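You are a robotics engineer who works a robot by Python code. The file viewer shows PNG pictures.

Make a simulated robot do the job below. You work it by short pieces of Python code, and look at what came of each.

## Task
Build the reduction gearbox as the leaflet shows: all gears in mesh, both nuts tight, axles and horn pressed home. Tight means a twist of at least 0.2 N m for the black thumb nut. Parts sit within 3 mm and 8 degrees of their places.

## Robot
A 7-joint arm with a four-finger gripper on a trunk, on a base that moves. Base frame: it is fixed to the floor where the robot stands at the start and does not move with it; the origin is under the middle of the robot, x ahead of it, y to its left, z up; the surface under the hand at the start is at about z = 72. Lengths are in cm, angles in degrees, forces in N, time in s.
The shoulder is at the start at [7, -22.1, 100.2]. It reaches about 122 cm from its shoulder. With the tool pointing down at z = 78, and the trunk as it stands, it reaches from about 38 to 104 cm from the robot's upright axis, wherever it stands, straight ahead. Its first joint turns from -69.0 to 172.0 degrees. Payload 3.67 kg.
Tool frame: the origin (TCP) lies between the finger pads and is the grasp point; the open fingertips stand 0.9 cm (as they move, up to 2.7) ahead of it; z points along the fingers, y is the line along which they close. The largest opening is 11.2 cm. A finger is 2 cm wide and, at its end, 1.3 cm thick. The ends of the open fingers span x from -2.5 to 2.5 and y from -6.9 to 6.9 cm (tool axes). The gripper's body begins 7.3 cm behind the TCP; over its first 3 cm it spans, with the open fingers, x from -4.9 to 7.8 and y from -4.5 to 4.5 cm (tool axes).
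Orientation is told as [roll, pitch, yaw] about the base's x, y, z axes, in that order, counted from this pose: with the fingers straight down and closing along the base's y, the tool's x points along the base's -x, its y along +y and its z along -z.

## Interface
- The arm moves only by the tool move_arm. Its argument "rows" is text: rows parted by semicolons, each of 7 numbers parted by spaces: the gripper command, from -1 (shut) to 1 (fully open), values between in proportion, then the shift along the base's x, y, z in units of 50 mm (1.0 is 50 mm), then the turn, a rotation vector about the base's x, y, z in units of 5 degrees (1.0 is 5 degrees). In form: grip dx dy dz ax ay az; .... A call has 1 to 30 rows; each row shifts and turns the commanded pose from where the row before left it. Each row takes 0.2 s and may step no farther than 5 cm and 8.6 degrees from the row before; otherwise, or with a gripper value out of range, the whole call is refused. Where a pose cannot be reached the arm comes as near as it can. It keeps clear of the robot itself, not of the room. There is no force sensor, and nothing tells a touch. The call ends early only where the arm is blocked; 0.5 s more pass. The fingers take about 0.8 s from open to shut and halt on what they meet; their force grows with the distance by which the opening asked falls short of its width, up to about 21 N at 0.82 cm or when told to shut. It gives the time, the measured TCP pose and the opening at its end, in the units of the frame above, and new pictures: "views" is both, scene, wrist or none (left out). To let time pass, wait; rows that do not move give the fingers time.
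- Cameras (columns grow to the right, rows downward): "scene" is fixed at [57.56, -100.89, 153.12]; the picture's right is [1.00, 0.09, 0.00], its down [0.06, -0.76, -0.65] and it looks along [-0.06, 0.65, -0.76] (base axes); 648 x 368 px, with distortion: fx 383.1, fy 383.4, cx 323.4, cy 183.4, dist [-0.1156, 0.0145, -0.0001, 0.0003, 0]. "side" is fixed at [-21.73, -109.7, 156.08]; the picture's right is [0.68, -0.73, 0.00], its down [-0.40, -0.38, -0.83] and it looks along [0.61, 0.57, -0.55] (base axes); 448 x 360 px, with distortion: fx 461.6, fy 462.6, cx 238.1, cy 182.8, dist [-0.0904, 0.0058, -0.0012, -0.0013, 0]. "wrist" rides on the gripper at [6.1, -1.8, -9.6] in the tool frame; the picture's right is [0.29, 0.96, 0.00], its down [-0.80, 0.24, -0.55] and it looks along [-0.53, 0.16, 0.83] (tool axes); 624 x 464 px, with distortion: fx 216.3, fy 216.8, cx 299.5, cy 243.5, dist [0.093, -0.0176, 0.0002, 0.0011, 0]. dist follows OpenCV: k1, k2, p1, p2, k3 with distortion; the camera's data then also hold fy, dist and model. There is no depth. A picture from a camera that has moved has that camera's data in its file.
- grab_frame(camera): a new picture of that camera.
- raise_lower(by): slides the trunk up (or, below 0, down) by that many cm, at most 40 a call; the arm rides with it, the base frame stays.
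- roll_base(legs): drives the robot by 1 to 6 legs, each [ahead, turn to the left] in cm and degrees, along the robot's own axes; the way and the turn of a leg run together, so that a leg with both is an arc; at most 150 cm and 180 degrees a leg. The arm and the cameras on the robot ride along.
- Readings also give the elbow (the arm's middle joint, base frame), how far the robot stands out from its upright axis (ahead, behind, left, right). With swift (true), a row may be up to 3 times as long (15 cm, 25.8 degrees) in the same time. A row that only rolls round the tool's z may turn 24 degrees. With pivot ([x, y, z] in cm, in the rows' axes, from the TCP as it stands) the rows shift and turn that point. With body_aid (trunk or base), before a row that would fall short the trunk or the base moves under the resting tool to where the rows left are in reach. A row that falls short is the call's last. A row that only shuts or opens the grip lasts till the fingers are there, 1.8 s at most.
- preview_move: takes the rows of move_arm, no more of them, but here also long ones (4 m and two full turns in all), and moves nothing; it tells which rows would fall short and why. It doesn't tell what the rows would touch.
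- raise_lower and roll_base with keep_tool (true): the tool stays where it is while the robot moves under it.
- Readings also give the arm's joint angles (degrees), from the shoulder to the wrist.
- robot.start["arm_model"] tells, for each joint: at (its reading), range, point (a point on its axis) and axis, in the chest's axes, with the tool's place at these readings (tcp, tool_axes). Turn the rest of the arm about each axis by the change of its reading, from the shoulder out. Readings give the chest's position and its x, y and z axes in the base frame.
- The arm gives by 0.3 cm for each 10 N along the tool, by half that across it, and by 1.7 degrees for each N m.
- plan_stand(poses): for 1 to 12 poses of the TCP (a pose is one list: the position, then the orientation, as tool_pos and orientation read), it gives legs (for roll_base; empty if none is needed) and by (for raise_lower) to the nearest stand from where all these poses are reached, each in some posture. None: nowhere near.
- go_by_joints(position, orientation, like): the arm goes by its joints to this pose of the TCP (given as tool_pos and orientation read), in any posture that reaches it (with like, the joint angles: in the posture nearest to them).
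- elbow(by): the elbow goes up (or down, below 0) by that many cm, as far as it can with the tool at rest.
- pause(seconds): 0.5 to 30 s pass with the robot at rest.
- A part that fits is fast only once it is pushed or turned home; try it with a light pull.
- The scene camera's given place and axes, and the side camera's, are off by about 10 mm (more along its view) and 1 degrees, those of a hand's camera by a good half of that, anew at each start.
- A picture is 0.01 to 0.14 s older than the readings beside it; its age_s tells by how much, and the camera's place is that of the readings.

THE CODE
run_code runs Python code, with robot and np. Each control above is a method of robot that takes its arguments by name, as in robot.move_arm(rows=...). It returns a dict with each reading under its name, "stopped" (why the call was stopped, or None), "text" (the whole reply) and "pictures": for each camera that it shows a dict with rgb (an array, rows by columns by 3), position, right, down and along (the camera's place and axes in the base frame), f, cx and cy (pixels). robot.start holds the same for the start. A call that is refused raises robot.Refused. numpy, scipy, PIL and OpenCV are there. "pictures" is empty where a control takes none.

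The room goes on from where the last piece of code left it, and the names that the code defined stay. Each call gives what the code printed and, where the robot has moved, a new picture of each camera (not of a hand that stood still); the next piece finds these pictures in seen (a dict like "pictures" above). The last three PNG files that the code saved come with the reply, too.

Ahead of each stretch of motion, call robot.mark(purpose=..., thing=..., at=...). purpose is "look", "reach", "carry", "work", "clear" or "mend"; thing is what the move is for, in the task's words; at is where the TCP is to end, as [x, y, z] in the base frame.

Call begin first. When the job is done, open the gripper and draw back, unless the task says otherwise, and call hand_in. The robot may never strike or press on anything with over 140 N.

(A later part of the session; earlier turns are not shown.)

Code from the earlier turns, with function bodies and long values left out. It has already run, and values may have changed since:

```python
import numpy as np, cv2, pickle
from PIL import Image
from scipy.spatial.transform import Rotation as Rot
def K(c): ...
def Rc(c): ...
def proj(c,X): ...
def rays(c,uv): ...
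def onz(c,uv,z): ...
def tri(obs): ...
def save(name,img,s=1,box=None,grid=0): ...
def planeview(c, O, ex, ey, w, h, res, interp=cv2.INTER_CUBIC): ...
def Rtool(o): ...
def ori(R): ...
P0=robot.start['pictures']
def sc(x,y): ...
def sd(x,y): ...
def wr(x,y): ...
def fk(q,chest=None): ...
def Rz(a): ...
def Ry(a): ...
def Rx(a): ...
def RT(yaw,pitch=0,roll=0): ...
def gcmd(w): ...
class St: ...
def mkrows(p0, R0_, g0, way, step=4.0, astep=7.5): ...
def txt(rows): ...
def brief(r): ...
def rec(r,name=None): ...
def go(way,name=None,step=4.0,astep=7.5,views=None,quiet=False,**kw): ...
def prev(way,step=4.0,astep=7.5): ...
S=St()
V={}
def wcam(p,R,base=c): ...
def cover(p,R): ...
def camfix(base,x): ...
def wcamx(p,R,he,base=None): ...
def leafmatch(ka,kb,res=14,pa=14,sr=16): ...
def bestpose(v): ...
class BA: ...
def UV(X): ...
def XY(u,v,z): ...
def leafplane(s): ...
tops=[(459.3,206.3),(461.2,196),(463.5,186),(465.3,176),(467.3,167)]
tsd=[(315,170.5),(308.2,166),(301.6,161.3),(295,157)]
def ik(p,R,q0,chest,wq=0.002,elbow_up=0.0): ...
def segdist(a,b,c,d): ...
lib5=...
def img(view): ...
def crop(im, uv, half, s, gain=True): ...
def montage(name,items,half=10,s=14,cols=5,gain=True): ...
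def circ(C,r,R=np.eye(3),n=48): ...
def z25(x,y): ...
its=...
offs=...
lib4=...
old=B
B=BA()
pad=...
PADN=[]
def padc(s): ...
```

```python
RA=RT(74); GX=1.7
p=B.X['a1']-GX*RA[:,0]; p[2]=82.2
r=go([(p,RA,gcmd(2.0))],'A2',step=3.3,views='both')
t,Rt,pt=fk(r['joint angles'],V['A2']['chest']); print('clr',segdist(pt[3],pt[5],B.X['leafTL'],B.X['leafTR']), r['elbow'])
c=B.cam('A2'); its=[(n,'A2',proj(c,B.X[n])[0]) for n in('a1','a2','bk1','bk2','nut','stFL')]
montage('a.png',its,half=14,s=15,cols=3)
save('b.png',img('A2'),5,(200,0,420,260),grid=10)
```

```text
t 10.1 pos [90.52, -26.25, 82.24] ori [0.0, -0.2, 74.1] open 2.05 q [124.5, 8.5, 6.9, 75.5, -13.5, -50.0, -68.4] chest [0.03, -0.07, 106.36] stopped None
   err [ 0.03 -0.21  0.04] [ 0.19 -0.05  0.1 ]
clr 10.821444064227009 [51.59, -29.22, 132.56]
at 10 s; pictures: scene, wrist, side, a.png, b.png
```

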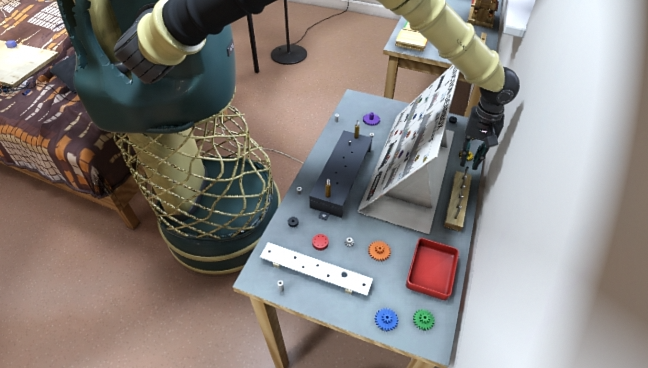

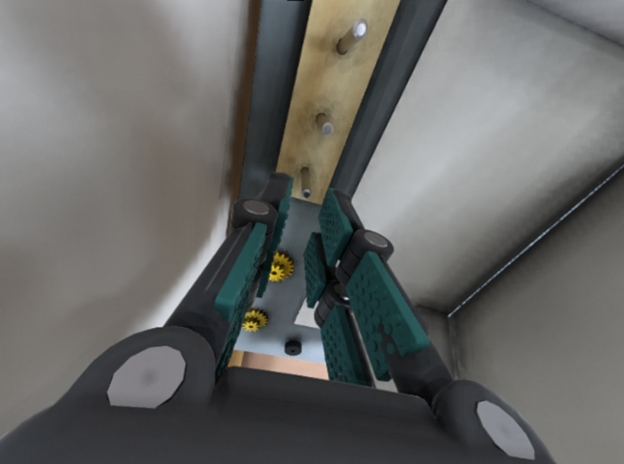

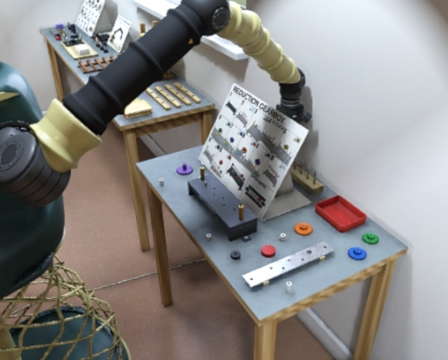

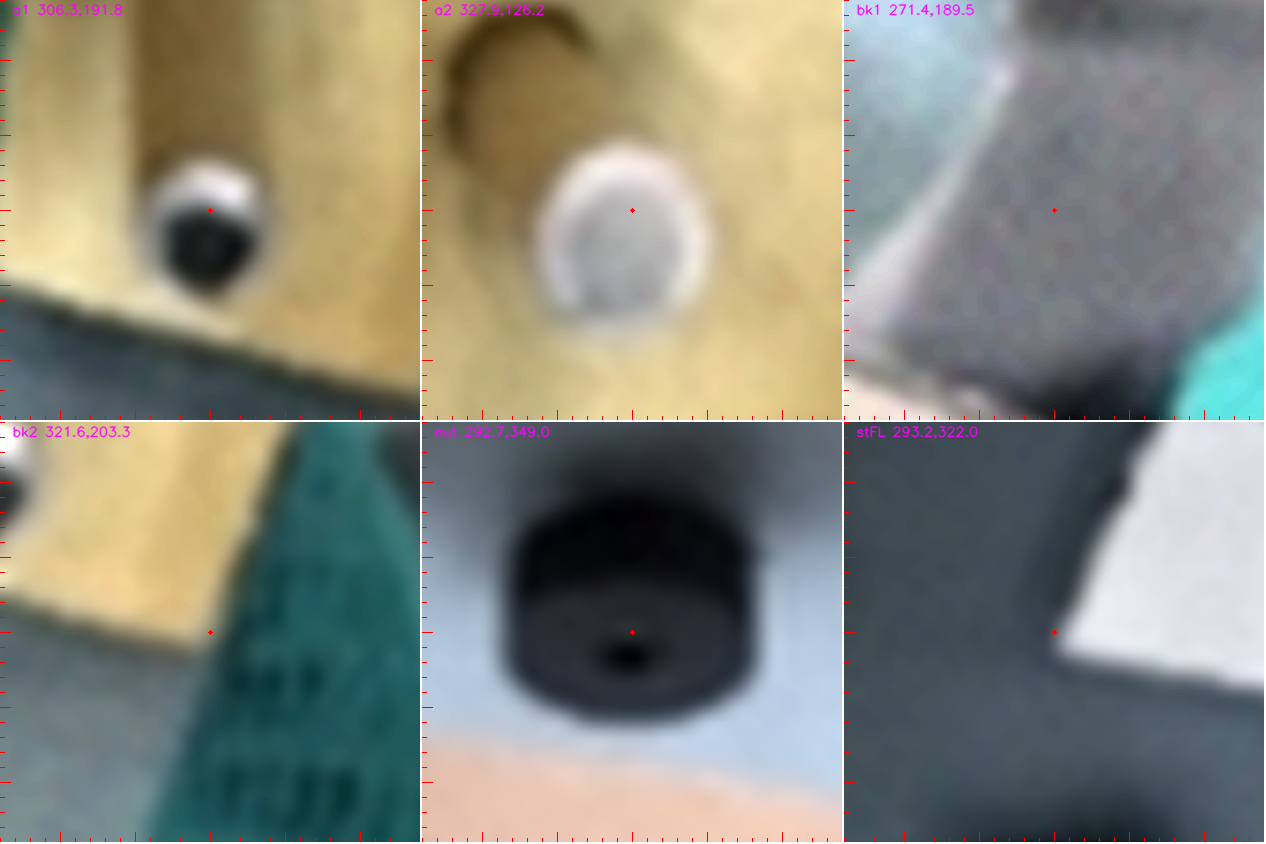

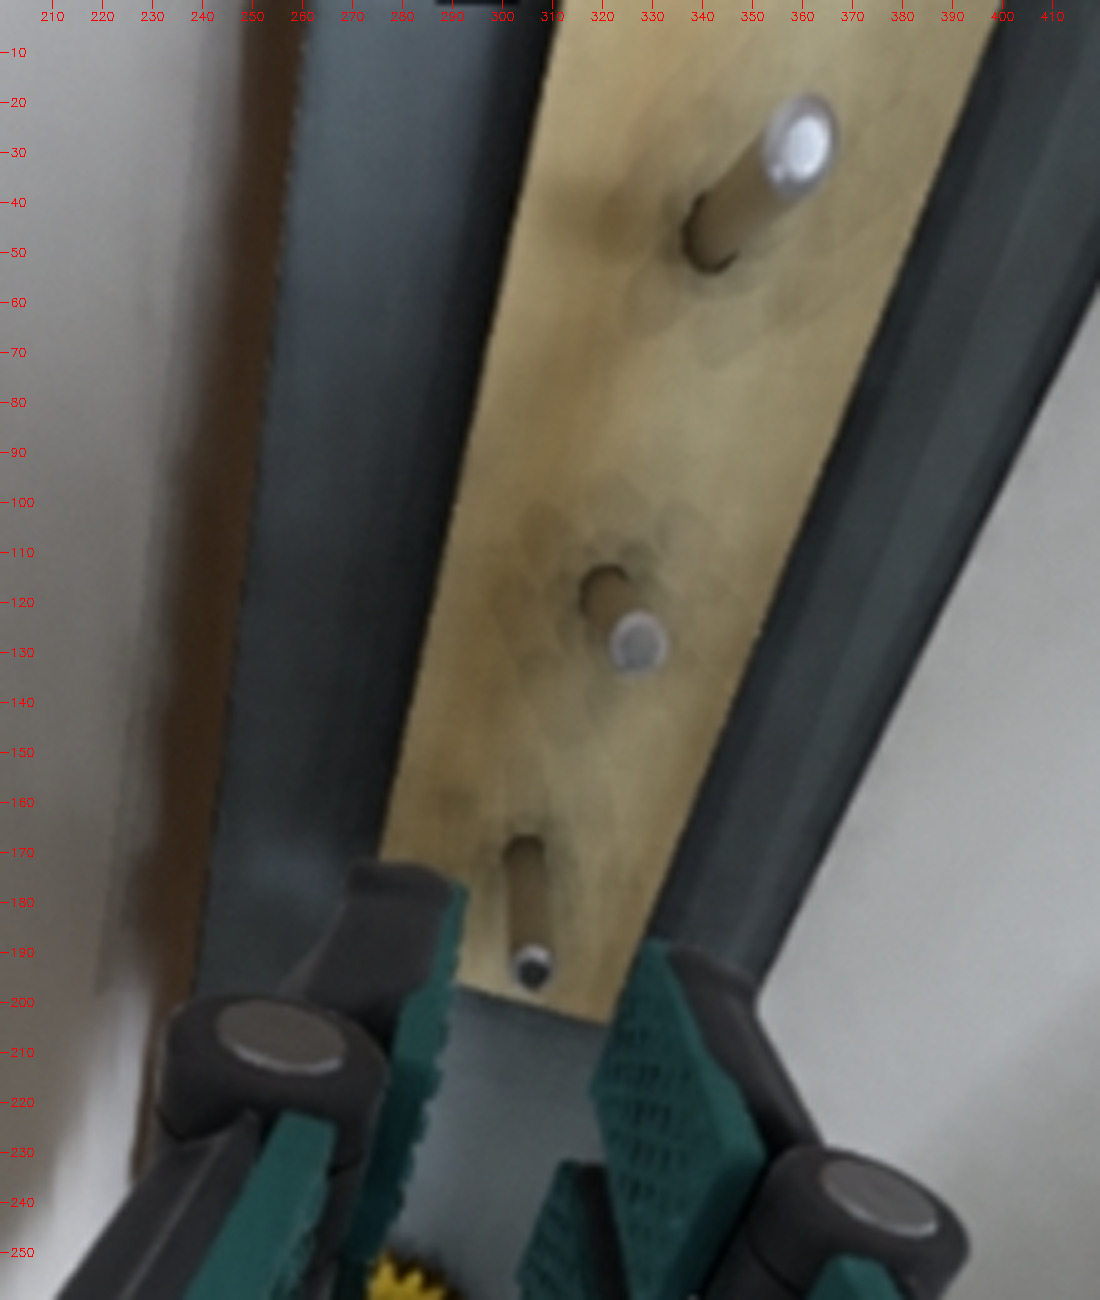

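```python
for it,o in zip(its,[(-.1,2.2),(-.6,2.4),None,None,(-.4,1.6),(.1,1.5)]):
    if o: B.add(it[0],it[1],np.array(it[2])+o,.35)
B.add('a3','A2',(360.4,28.7),.5)
B.add('yA','A2',(275.8,271.5),2.); B.obs.pop()
B.solve(); B.show('a'); B.show('bk')
p,R=B.pose('A2'); c=B.cam('A2')
print('a1 in tool',R.T@(B.X['a1']-p),'pose',p,ori(R))
zb=(B.X['bk1'][2]+B.X['bk2'][2])/2
for n,uv in[('a1',(304.3,170.5)),('a2',(320.6,118.8)),('a3',(342.5,45.8))]: print(n,'foot-top',UV(onz(c,uv,zb)[0]-B.X[n]).round(2))
montage('a.png',[(n,'A2',proj(c,[*B.X[n][:2],(zb+B.X[n][2])/2])[0],[proj(c,circ(B.X[n]-[0,0,.06],.25)),proj(c,circ([*B.X[n][:2],zb],.25))]) for n in('a1','a2','a3')],half=24,s=10)
```

```text
cost 65.4 n 289 he [ 0.094 -0.002  0.321  0.923  0.014  0.1  ] sd [0.036 0.032 0.076 0.13  0.126 0.08 ]
fixed {'scene': [0.19, -0.27, 0.17, -0.15, 0.28, 0.45], 'side': [-0.51, -0.45, 0.51, -0.46, 0.22, 0.45]} {'lu': np.float64(69.447), 'lyaw': np.float64(-16.013), 'ltilt': np.float64(29.981), 'pa': np.float64(2.504), 'pb': np.float64(0.494), 'pd': np.float64(0.021), 'pz0': np.float64(0.888), 'pz1': np.float64(2.277), 'pz2': np.float64(2.648)}
  scene 36 rms 0.19 worst leafTL [-0.   0.6] 
  side 29 rms 0.20 worst leafTL [-0.2 -0.9] 
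  start 77 rms 0.13 worst purple [0.4 0.5] [ 0.03 -0.02  0.01  0.01 -0.03 -0.02]
  L1 47 rms 0.04 worst lfL1L29 [-0.2 -0.1] [ 0.03  0.03  0.   -0.   -0.   -0.02]
  L2 47 rms 0.04 worst lfL1L29 [0.2 0.1] [-0.03  0.03  0.02  0.04  0.   -0.  ]
  A0 11 rms 0.11 worst a2 [0.2 0.3] [ 0.01  0.01 -0.01 -0.03 -0.05  0.03]
  A1 7 rms 0.09 worst a3 [-0.1 -0.2] [-0.02 -0.02  0.02  0.01  0.02  0.02]
  tool 21 rms 0.25 worst lgpad1_1_-1 [-0.   0.6] [-0. -0.  0.  0.  0. -0.]
  A2 5 rms 0.10 worst a3 [0.  0.2] [-0.02 -0.03 -0.04 -0.01  0.   -0.  ]
a1 [ 90.01 -27.67  78.8 ] [0.05 0.06 0.16] uv [94.1 -1.8 78.8]
a2 [ 89.04 -31.13  78.73] [0.05 0.05 0.16] uv [94.2 -5.4 78.7]
a3 [ 88.06 -34.58  78.76] [0.05 0.05 0.14] uv [94.2 -9.  78.8]
a4 [ 87.08 -38.06  78.73] [0.07 0.07 0.19] uv [ 94.2 -12.6  78.7]
a5 [ 86.13 -41.51  78.85] [0.07 0.08 0.18] uv [ 94.2 -16.2  78.8]
bk1 [ 92.77 -25.99  74.15] [0.08 0.08 0.29] uv [96.3  0.6 74.1]
bk2 [ 88.5  -24.86  74.18] [0.06 0.08 0.25] uv [91.9  0.5 74.2]
a1 in tool [1.48079479 0.04138081 3.40245604] pose [ 90.45565697 -26.26653928  82.21067217] [ 4.13187456e-02 -2.32353567e-01  7.40511173e+01]
a1 foot-top [ 0.05 -0.02 -4.64]
a2 foot-top [-0.    0.02 -4.56]
a3 foot-top [ 0.01 -0.01 -4.6 ]
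at 10 s; pictures: a.png
```

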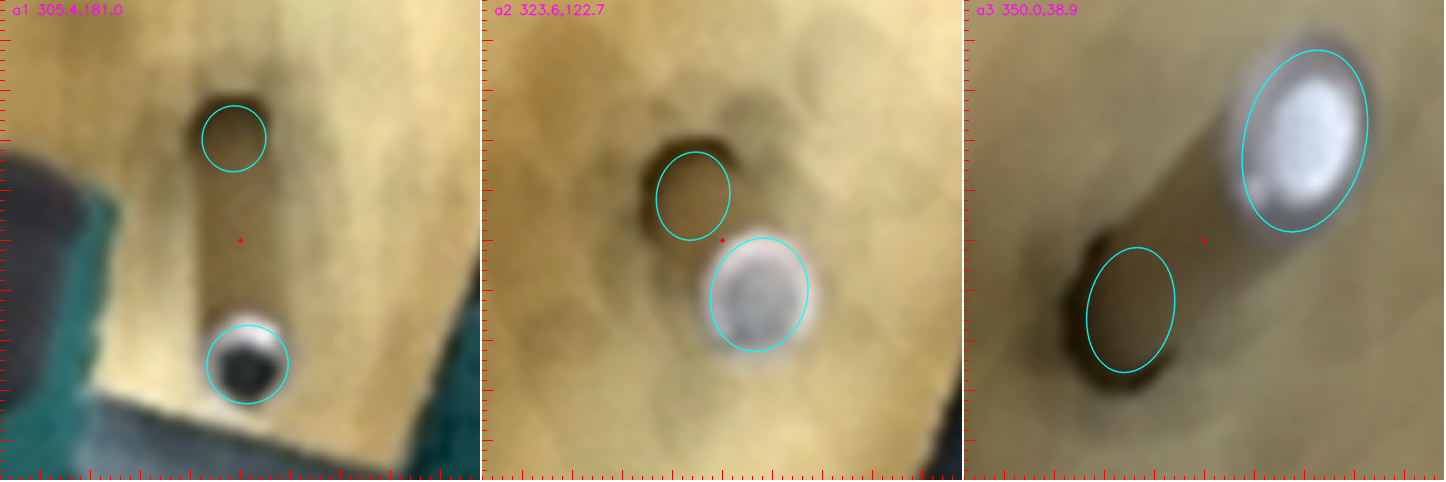

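```python
def rel(view,target,R=None):
    # commanded position that brings the tool from its measured pose in view to target
    p,_=B.pose(view); return V[view]['cp']+(np.array(target)-p)
GX=1.75
tg=B.X['a1']-GX*RA[:,0]; tg[2]=79.55
r=go([(rel('A2',tg),RA,gcmd(1.6))],'A3',step=1.5)
c=B.cam('A3'); its=[(n,'A3',proj(c,B.X[n])[0],[proj(c,circ(B.X[n]-[0,0,.06],.3)),proj(c,circ([*B.X[n][:2],zb],.3))]) for n in('a1','a2','nut','stFL')]
montage('a.png',its,half=16,s=11,cols=4)
save('b.png',img('A3'),6,(230,100,390,280),grid=10)
print(B.pose('A3')[0]-tg)
```

```text
t 11.0 pos [90.45, -26.04, 79.67] ori [-0.1, -0.3, 74.1] open 1.55 q [122.5, 8.4, 7.0, 75.2, -13.6, -48.3, -68.1] chest [0.05, -0.05, 106.35] stopped None
   err [-0.08 -0.29  0.13] [ 0.26 -0.18  0.1 ]
[ 0.05249664 -0.04500323  0.0316032 ]
at 11 s; pictures: scene, wrist, side, a.png, b.png
```

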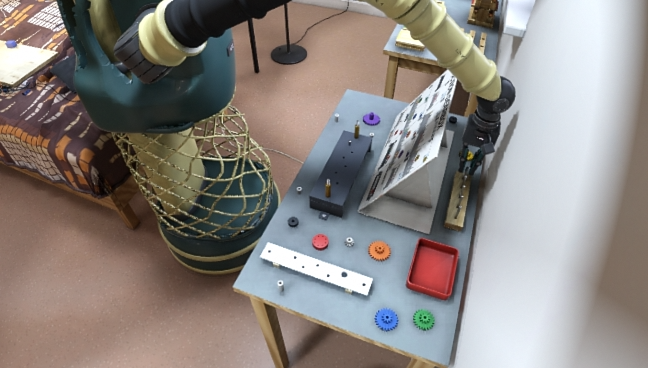

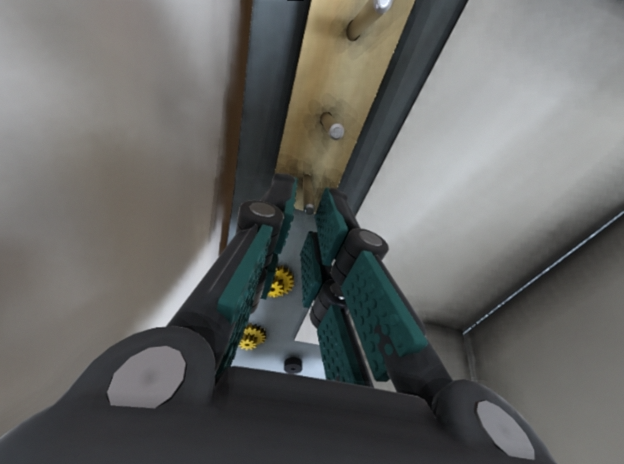

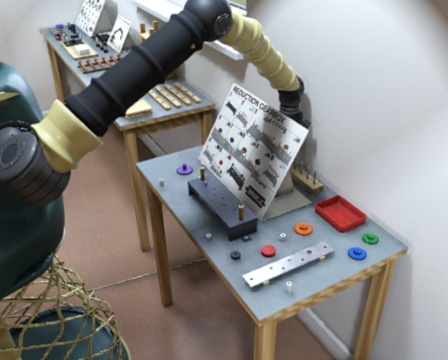

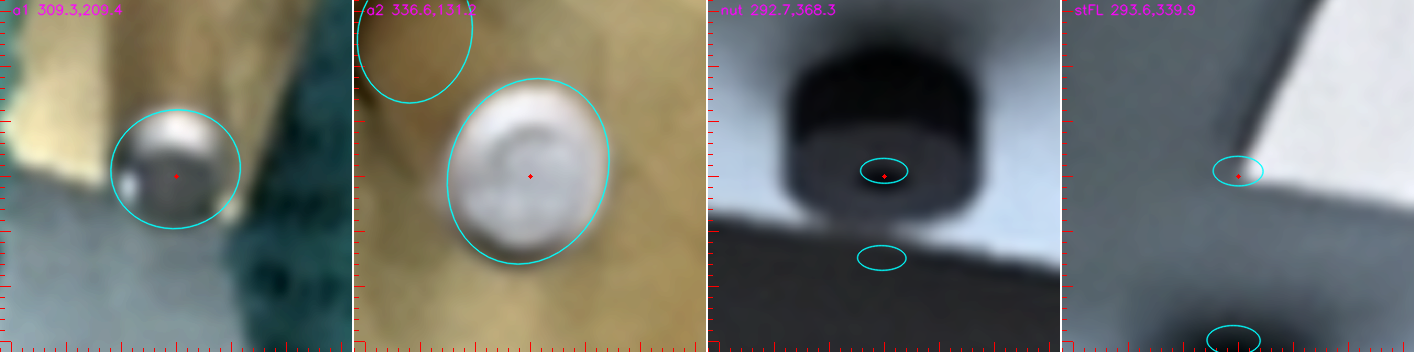

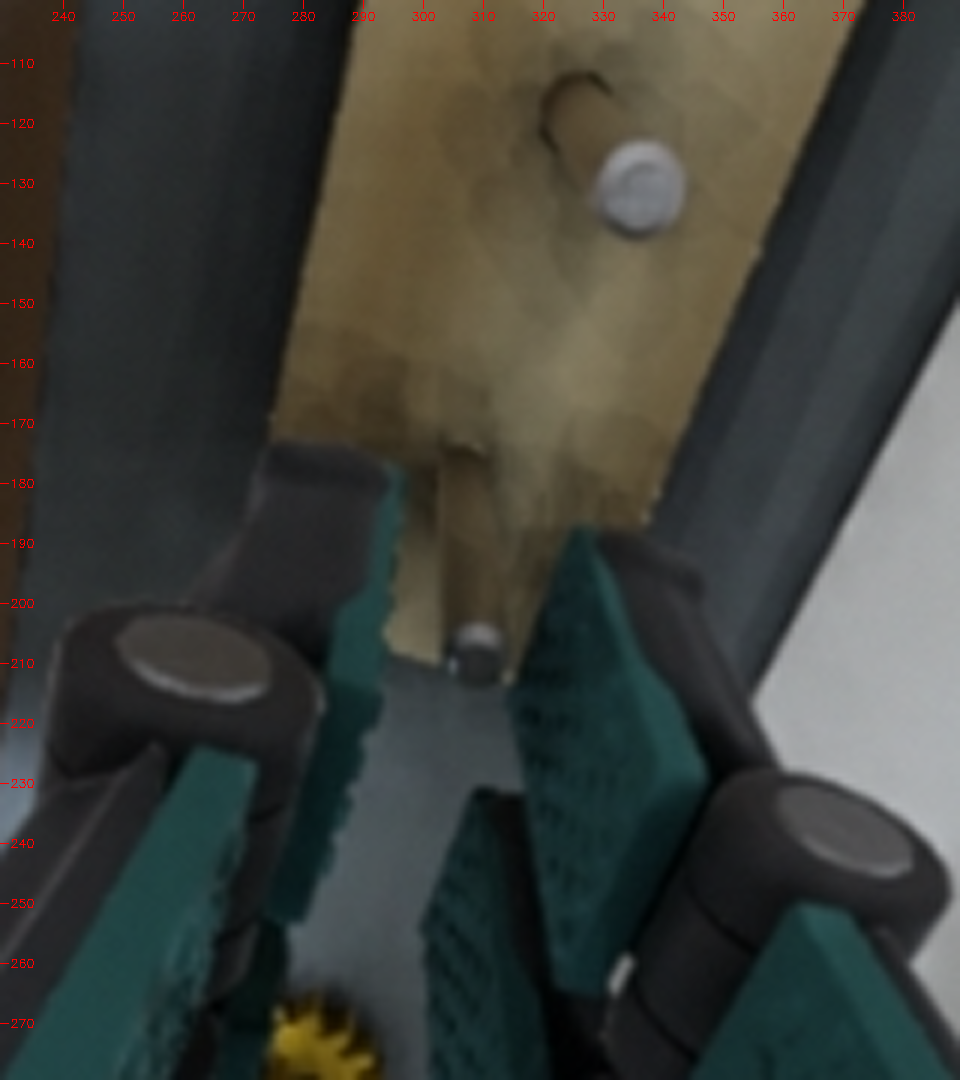

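```python
for it,o in zip(its,[(0,.5),(-.2,-.3),(0,0),(.3,.5)]):
    B.add(it[0],it[1],np.array(it[2])+o,.4)
B.solve(verbose=False); p,R=B.pose('A3'); print('a1 in tool',R.T@(B.X['a1']-p),ori(R))
r=robot.move_arm(rows='-1 0 0 0 0 0 0',views='wrist'); S.g=-1; rec(r,'A4'); brief(r)
save('b.png',np.hstack([img('A3')[100:280,240:380],img('A4')[100:280,240:380]]),5)
```

```text
a1 in tool [1.74072039 0.05473818 0.69483672] [-2.62965924e-02 -3.29199832e-01  7.39924315e+01]
t 11.5 pos [90.46, -26.07, 79.54] ori [0.0, 0.0, 74.1] open 0.6 q [122.5, 8.1, 6.8, 75.2, -13.7, -48.3, -68.0] chest [0.06, -0.07, 106.35] stopped None
at 12 s; pictures: scene, wrist, side, b.png
```

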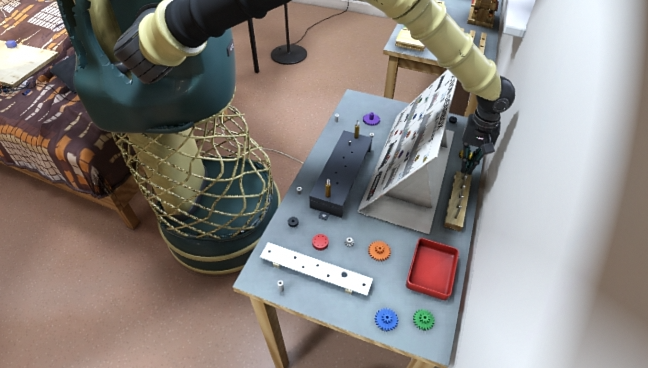

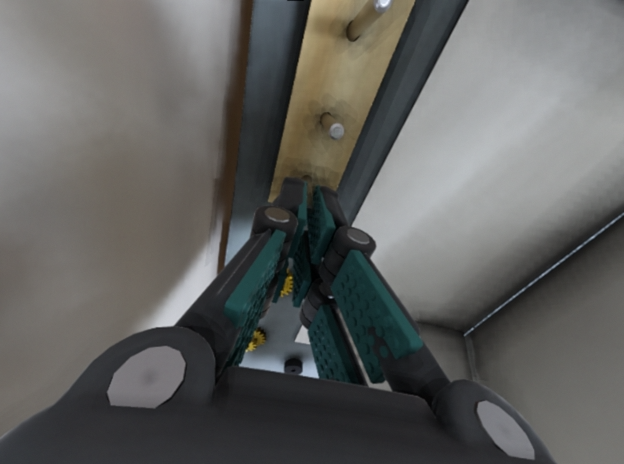

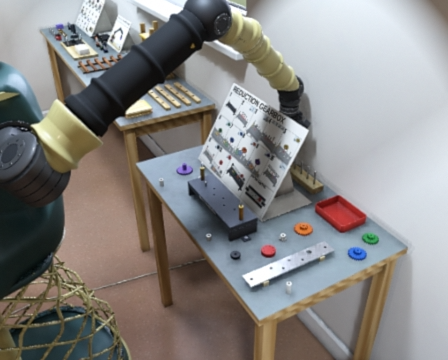

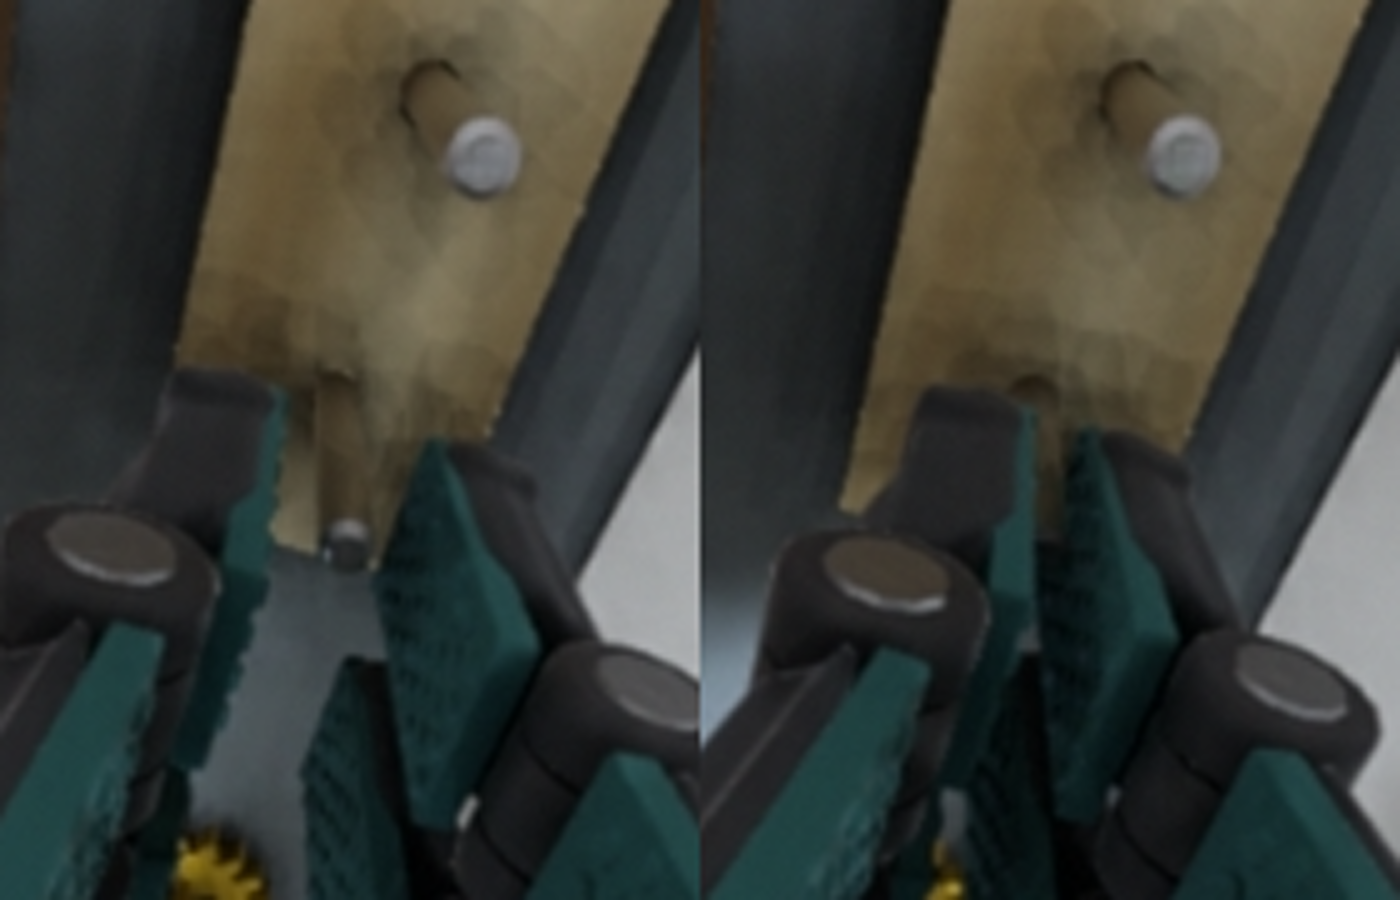

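```python
lib6 = r'''
from scipy.interpolate import CubicSpline, PchipInterpolator
def curve(ptsL,R1=None,g1=None,step=4.0,p0=None,R0_=None,g0=None,rot=(0,1),gr=(0,1),astep=8.0):
    # smooth way through points; turn and grip change spread over the given share of the way
    p0=S.p if p0 is None else p0; Ra=S.R if R0_ is None else R0_; ga=S.g if g0 is None else g0
    P=np.array([p0]+[np.array(p,float) for p in ptsL]); d=np.r_[0,np.cumsum(np.linalg.norm(np.diff(P,axis=0),axis=1))]
    f=PchipInterpolator(d,P); tt=np.linspace(0,d[-1],400); Q=f(tt); L=np.r_[0,np.cumsum(np.linalg.norm(np.diff(Q,axis=0),axis=1))]
    rv=np.zeros(3) if R1 is None else Rot.from_matrix(R1@Ra.T).as_rotvec(degrees=True)
    ang=np.linalg.norm(rv); s=L/L[-1]
    fr=np.clip((s-rot[0])/(rot[1]-rot[0]),0,1)
    T=np.r_[0,np.cumsum(np.maximum(np.diff(L)/step,np.diff(fr)*ang/astep))]
    n=int(np.ceil(T[-1])); out=[]
    for i in range(1,n+1):
        si=np.interp(T[-1]*i/n,T,s); p=f(np.interp(si,s,tt))
        a=np.clip((si-rot[0])/(rot[1]-rot[0]),0,1); b=np.clip((si-gr[0])/(gr[1]-gr[0]),0,1)
        out.append((p,Rot.from_rotvec(rv*a,degrees=True).as_matrix()@Ra,ga if g1 is None else ga+(g1-ga)*b,5.0,8.6))
    return out
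def grip(g,name=None):
    a=dict(rows='%.4f 0 0 0 0 0 0'%g)
    if name: a['views']='wrist'
    r=robot.move_arm(**a); S.g=g; rec(r,name); brief(r); return r
def mark(purpose,thing,at): robot.mark(purpose=purpose,thing=thing,at=[round(float(v),1) for v in at])
'''
open('lib6.py','w').write(lib6); exec(lib6)
tg=B.X['h5']-GX*RA[:,0]; tg[2]=83; mark('carry','axle',tg)
u0,v0,_=UV(S.p); p1=S.p+[0,0,2.8]
way=[(p1,None,None,1.0)]+curve([XY(u0,v0,94),XY(u0-1.8,v0-1,102.5),XY(87.5,v0-3,108.5),XY(81,v0-5.5,108.7),XY(73,-9,104),XY(66.5,-12.5,97)],p0=p1)
r=go(way,'B0',views='both')
save('a.png',img('B0'),2.5)
```

```text
t 15.6 pos [60.35, -30.59, 96.71] ori [-0.1, 0.0, 74.1] open 0.6 q [161.5, 13.7, -1.6, 121.4, -19.2, -40.8, -65.1] chest [0.13, 0.0, 106.1] stopped None
   err [-0.13 -0.24 -0.29] [-0.03 -0.1   0.1 ]
at 16 s; pictures: scene, wrist, side, a.png
```

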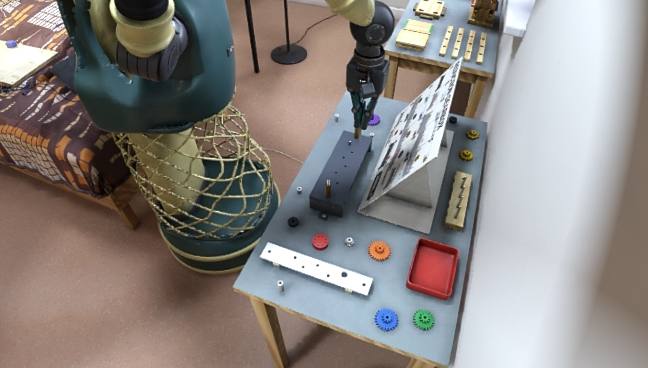

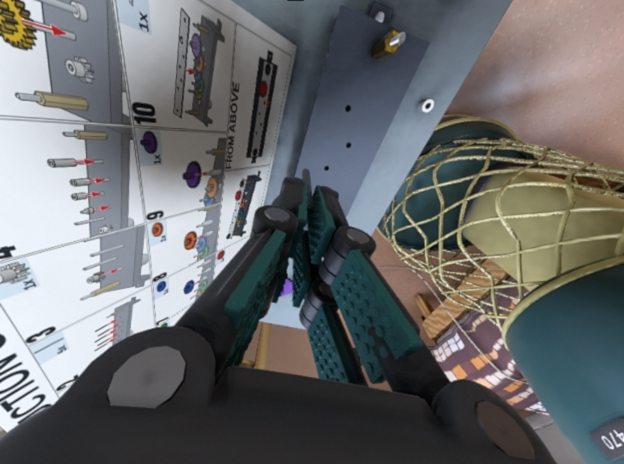

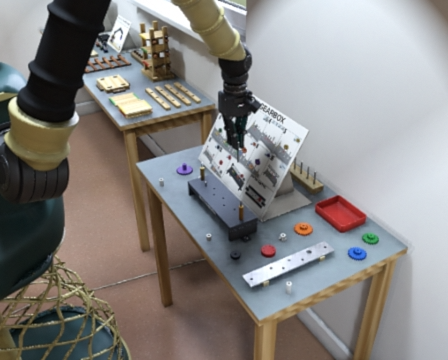

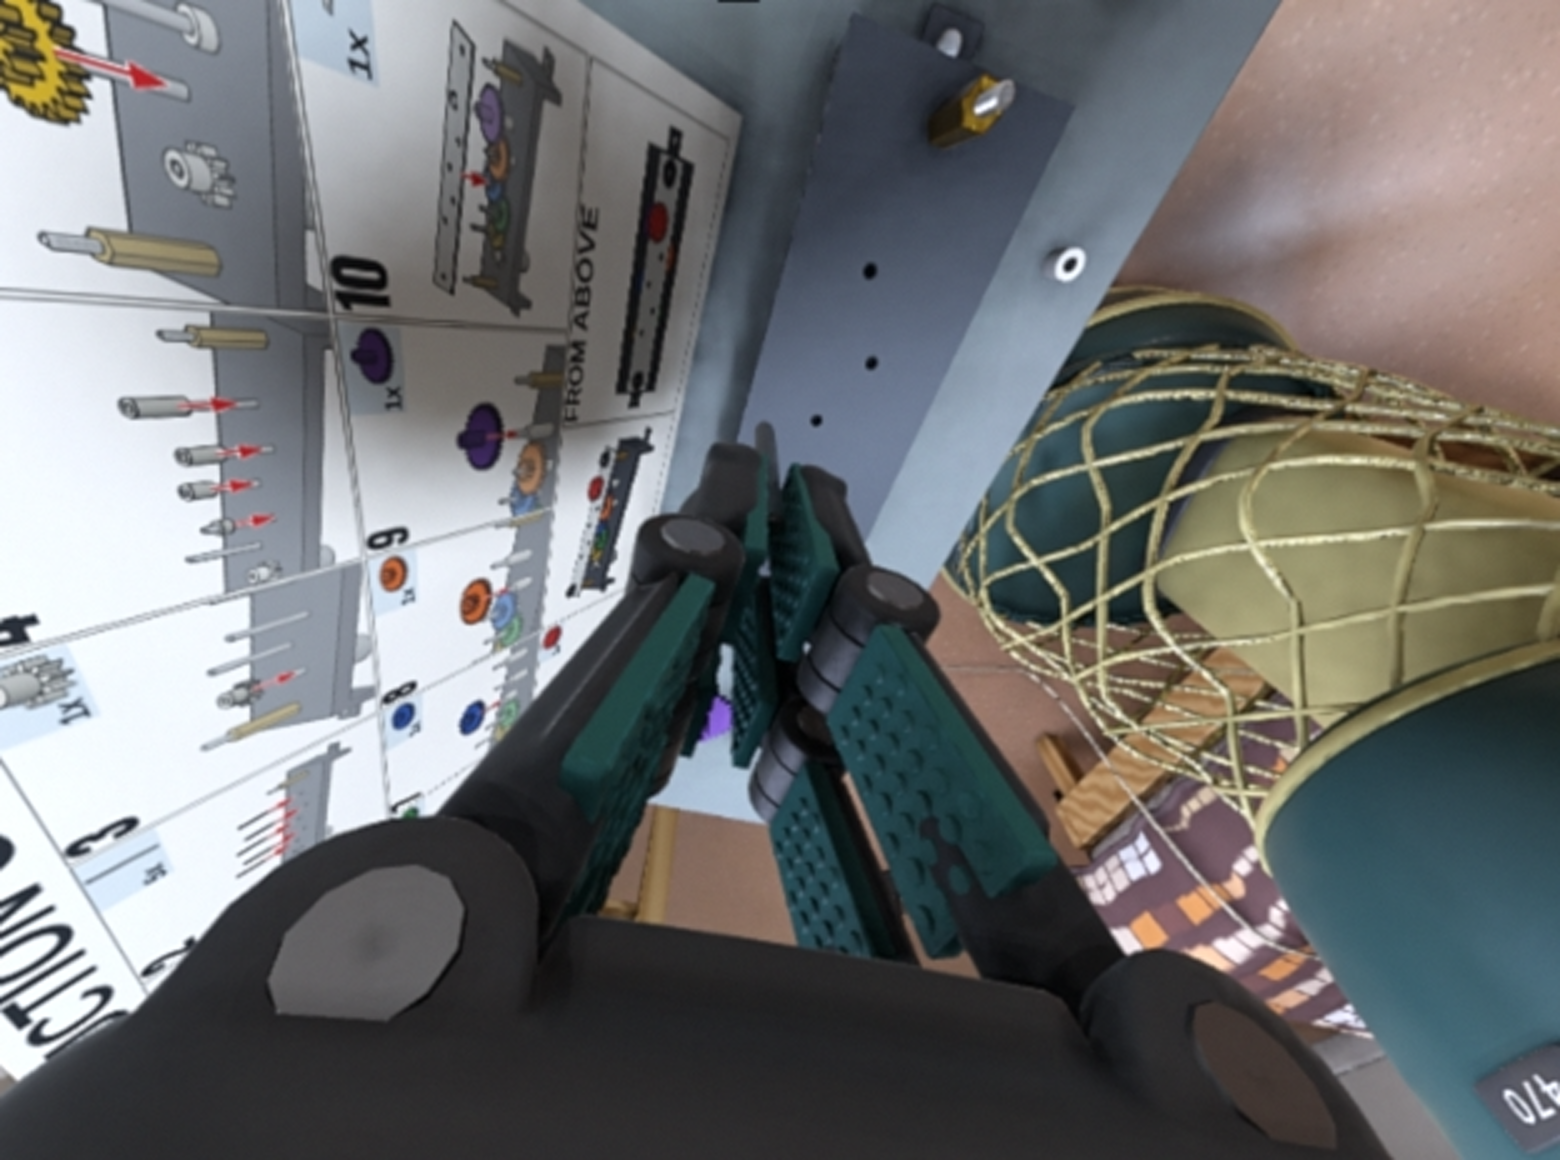

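```python
lib7 = r'''
def gray(view): return cv2.cvtColor(img(view),cv2.COLOR_RGB2GRAY).astype(np.float32)
def blob(view,uv,r,dark=True,search=3):
    g=gray(view); g=g if dark else 255-g; uv=np.array(uv,float)
    gs=cv2.GaussianBlur(g,(0,0),max(r*.5,.7)); x,y=np.round(uv).astype(int)
    W=gs[max(y-search,0):y+search+1,max(x-search,0):x+search+1]; j,i=np.unravel_index(W.argmin(),W.shape); uv=np.array([max(x-search,0)+i,max(y-search,0)+j],float)
    Y,X=np.mgrid[:g.shape[0],:g.shape[1]]
    for _ in range(6):
        d=np.hypot(X-uv[0],Y-uv[1]); ring=(d>r+1.8)&(d<r+3.5); ins=d<=r+1.8
        bg=np.median(g[ring]); lo_=np.percentile(g[ins],4); w=np.clip((bg-g[ins])/(bg-lo_),0,1); w=np.clip((w-.2)/.6,0,1)
        uv=np.array([(w*X[ins]).sum(),(w*Y[ins]).sum()])/w.sum()
    return uv,np.sqrt(w.sum()/np.pi),bg-lo_
def addholes(view,names,rad=.3,sig=.25,search=4):
    c=B.cam(view); its=[]
    for n in names:
        e=proj(c,circ(B.X[n],rad)); uv0=proj(c,B.X[n])[0]; rp=np.linalg.norm(e-uv0,axis=1).max()
        uv,rr,con=blob(view,uv0,rp,search=search); print(n,'pred',uv0.round(1),'d',(uv-uv0).round(2),'r',round(rr,2),round(np.linalg.norm(e-uv0,axis=1).mean(),2),'con',round(con))
        B.add(n,view,uv,sig); its.append((n,view,uv))
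    return its
def tcam(): return wcamx(np.zeros(3),np.eye(3),B.he)
'''
open('lib7.py','w').write(lib7); exec(lib7)
its=addholes('start',['h1','h2','h3','h4','h5'])+addholes('B0',['h3','h4','h5'])+addholes('B0',['sp3'],rad=.25,search=6)
its+=[('cR1','B0',z25(853,14)),('cR2','B0',z25(1076,105)),('leafBR','B0',z25(742,118)),('cR1','start',wr(839,912)),('cL1','start',wr(464,611)),('cL2','start',wr(338,756))]
montage('a.png',its,half=10,s=15)
tc=tcam()
montage('b.png',[('L%.1f'%L,'B0',(306,175),[proj(tc,circ([1.74,0,.7+L-.1],.3)),proj(tc,circ([1.74,0,.7+L],.2)),proj(tc,circ([1.74,0,2.7],.3))]) for L in(6,6.5)]+[('raw','B0',(306,175))],half=14,s=17)
for k in('scene','side'):
    c=B.cam(k); p,R=B.pose('B0'); print(k,[proj(c,p+R@[1.74,0,z])[0].round(1) for z in(2.7,6.7,7.2)])
c=B.cam('side'); montage('c.png',[('side',seen['side']['rgb'],proj(c,p+R@[1.74,0,6.7])[0]),('scene',seen['scene']['rgb'],proj(B.cam('scene'),p+R@[1.74,0,6.7])[0])],half=20,s=14)
```

```text
h1 pred [372.4 114.3] d [-0.13  0.1 ] r 1.79 1.99 con 84
h2 pred [366.7  93.4] d [0.23 0.06] r 2.04 2.15 con 67
h3 pred [346.1  92. ] d [-0.06 -0.14] r 2.05 2.14 con 65
h4 pred [336.5  66.3] d [ 0.1  -0.21] r 2.15 2.35 con 64
h5 pred [312.7  62.6] d [-0.02 -0.03] r 2.26 2.38 con 55
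h3 pred [325.9 167.8] d [0.28 0.03] r 2.19 2.37 con 104
h4 pred [347.7 144.5] d [0.46 0.28] r 2.4 2.63 con 100
h5 pred [347.2 107.9] d [0.32 0.03] r 2.81 3.06 con 82
sp3 pred [427.7 105.4] d [-6.29 -5.  ] r 2.79 2.39 con 56
scene [array([360.1, 127.1]), array([358.9, 139.6]), array([358.8, 141.1])]
side [array([237.9, 148.1]), array([237.8, 160.4]), array([237.8, 161.9])]
at 16 s; pictures: a.png, b.png, c.png
```

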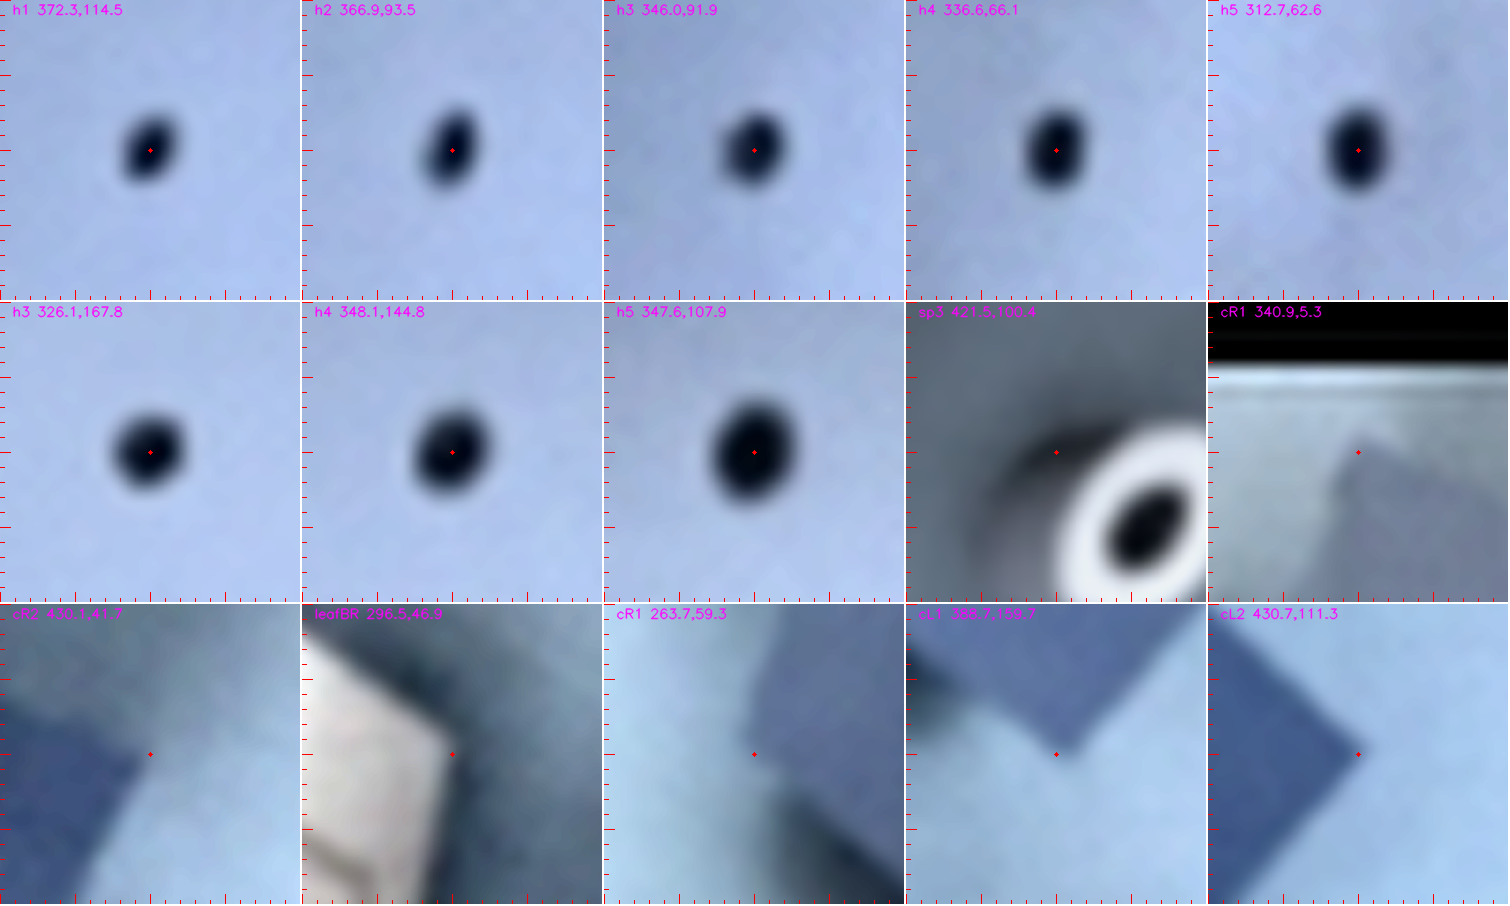

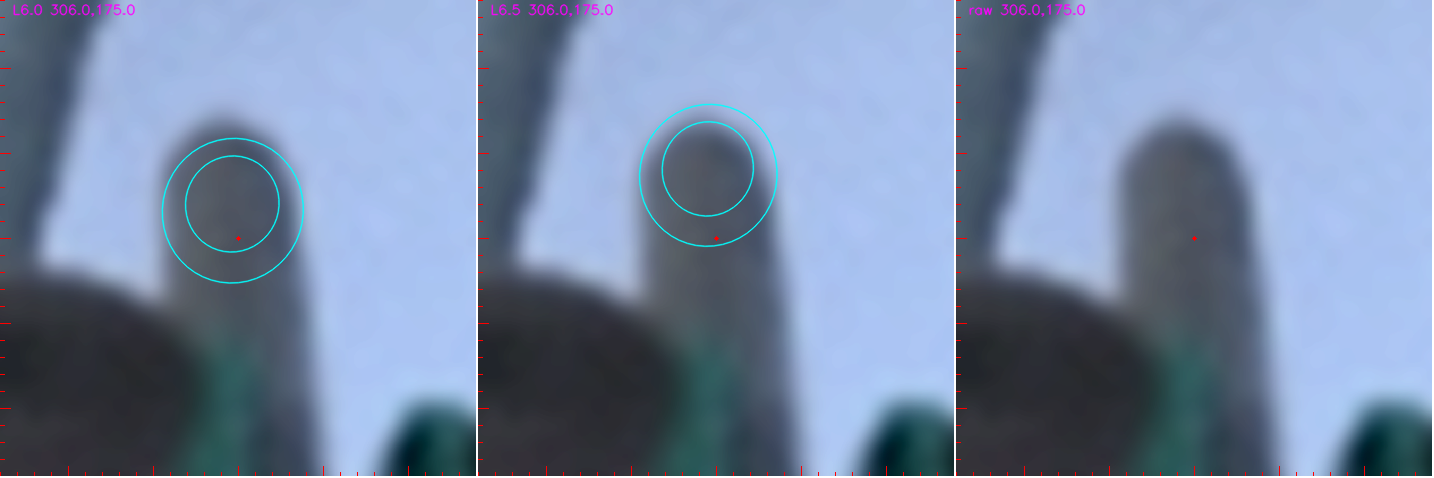

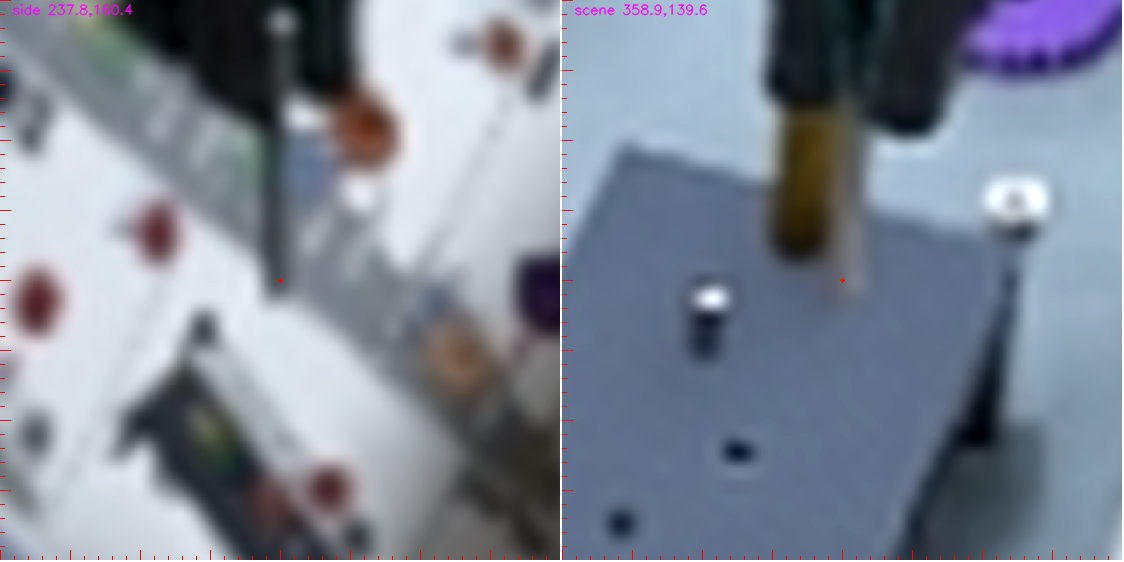

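```python
B.add('sp3','B0',(427.6,105.4),.3)
for it,o in zip(its[9:],[(0,-1.2),(0,0),(.3,-.7),(-.6,.3),(.6,.6),(1.1,-.4)]):
    if it[0] in('cR1','leafBR'): B.add(it[0],it[1],np.array(it[2])+o,.5)
B.par['zp']=77.1
def platec(s): return np.array([s.X[n][2]-s.par['zp'] for n in('h1','h2','h3','h4','h5','cR1')])/.02
B.extra.append(platec); B.solve(); B.show('h')
TIP=np.array([1.74,-0.02,6.95])
tg=B.X['h5']-RA@TIP+[0,0,.6]; print(tg)
pc=rel('B0',tg)
r=go(curve([pc+[.8,.4,5],pc+[0,0,1.5]],step=3.5)+[(pc,None,None,1.5)],'B1')
its=addholes('B1',['h5'],search=2); B.obs.pop()
c=B.cam('B1'); print([ (n,proj(c,B.X[n])[0].round(1)) for n in('h5','h4','h3','sp3','cR1')])
save('a.png',img('B1'),10,(270,140,370,220),grid=10)
```

```text
cost 81.3 n 313 he [0.093 0.006 0.312 0.895 0.043 0.112] sd [0.034 0.03  0.069 0.105 0.117 0.074]
fixed {'scene': [0.0, -0.3, 0.18, -0.13, 0.19, 0.49], 'side': [-0.66, -0.48, 0.47, -0.48, 0.19, 0.5]} {'lu': np.float64(69.436), 'lyaw': np.float64(-16.059), 'ltilt': np.float64(30.003), 'pa': np.float64(2.505), 'pb': np.float64(0.494), 'pd': np.float64(0.022), 'pz0': np.float64(0.885), 'pz1': np.float64(2.275), 'pz2': np.float64(2.647), 'zp': np.float64(77.039)}
  scene 36 rms 0.20 worst leafTL [-0.   0.6] 
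  side 29 rms 0.22 worst leafTL [-0.3 -0.9] 
  start 78 rms 0.14 worst cR1 [-0.6 -0.6] [ 0.03 -0.01  0.01  0.02 -0.02 -0.04]
  L1 47 rms 0.04 worst lfL1L29 [-0.2 -0.1] [ 0.03  0.03 -0.   -0.   -0.   -0.02]
  L2 47 rms 0.04 worst lfL1L29 [0.2 0.1] [-0.03  0.03  0.02  0.04  0.   -0.01]
  A0 11 rms 0.12 worst a2 [0.2 0.3] [ 0.01  0.02 -0.02 -0.02 -0.06  0.02]
  A1 7 rms 0.10 worst stFL [ 0.2 -0. ] [-0.03 -0.02  0.02  0.01  0.03  0.03]
  tool 21 rms 0.25 worst lgpad1_3_-1 [ 0.3 -0.6] [-0. -0.  0. -0.  0.  0.]
  A2 5 rms 0.12 worst a2 [ 0.  -0.3] [-0.02 -0.04 -0.03 -0.01  0.01  0.01]
  A3 4 rms 0.10 worst a1 [-0.  -0.2] [-0.   -0.   -0.02  0.   -0.01 -0.02]
  B0 6 rms 0.40 worst leafBR [-1.2 -0.4] [ 0.01  0.    0.01 -0.   -0.02  0.05]
h1 [ 58.47 -23.4   77.04] [0.07 0.08 0.17] uv [62.7 -6.4 77. ]
h2 [ 56.19 -25.65  77.04] [0.07 0.07 0.17] uv [61.1 -9.2 77. ]
h3 [ 56.92 -28.97  77.04] [0.06 0.06 0.17] uv [ 62.7 -12.2  77. ]
h4 [ 54.51 -31.67  77.04] [0.07 0.06 0.17] uv [ 61.1 -15.4  77. ]
h5 [ 55.16 -35.31  77.04] [0.06 0.05 0.17] uv [ 62.8 -18.7  77. ]
horn [ 52.19 -50.91  73.21] [0.12 0.16 0.25] uv [ 64.2 -34.5  73.2]
[ 55.6180494  -33.62886904  84.58940964]
t 17.1 pos [55.6, -33.73, 84.78] ori [-0.1, 0.0, 74.1] open 0.6 q [153.2, 14.7, -7.1, 128.8, -24.4, -24.2, -64.6] chest [0.11, 0.0, 106.1] stopped None
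   err [-0.07 -0.25 -0.09] [-0.03 -0.1   0.1 ]
h5 pred [306.4 169.2] d [-0.98  0.15] r 3.88 3.98 con 37
[('h5', array([306.4, 169.2])), ('h4', array([312.5, 212.6])), ('h3', array([285.4, 238.2])), ('sp3', array([422.3, 158. ])), ('cR1', array([277.7,  26.7]))]
at 17 s; pictures: scene, wrist, side, a.png
```

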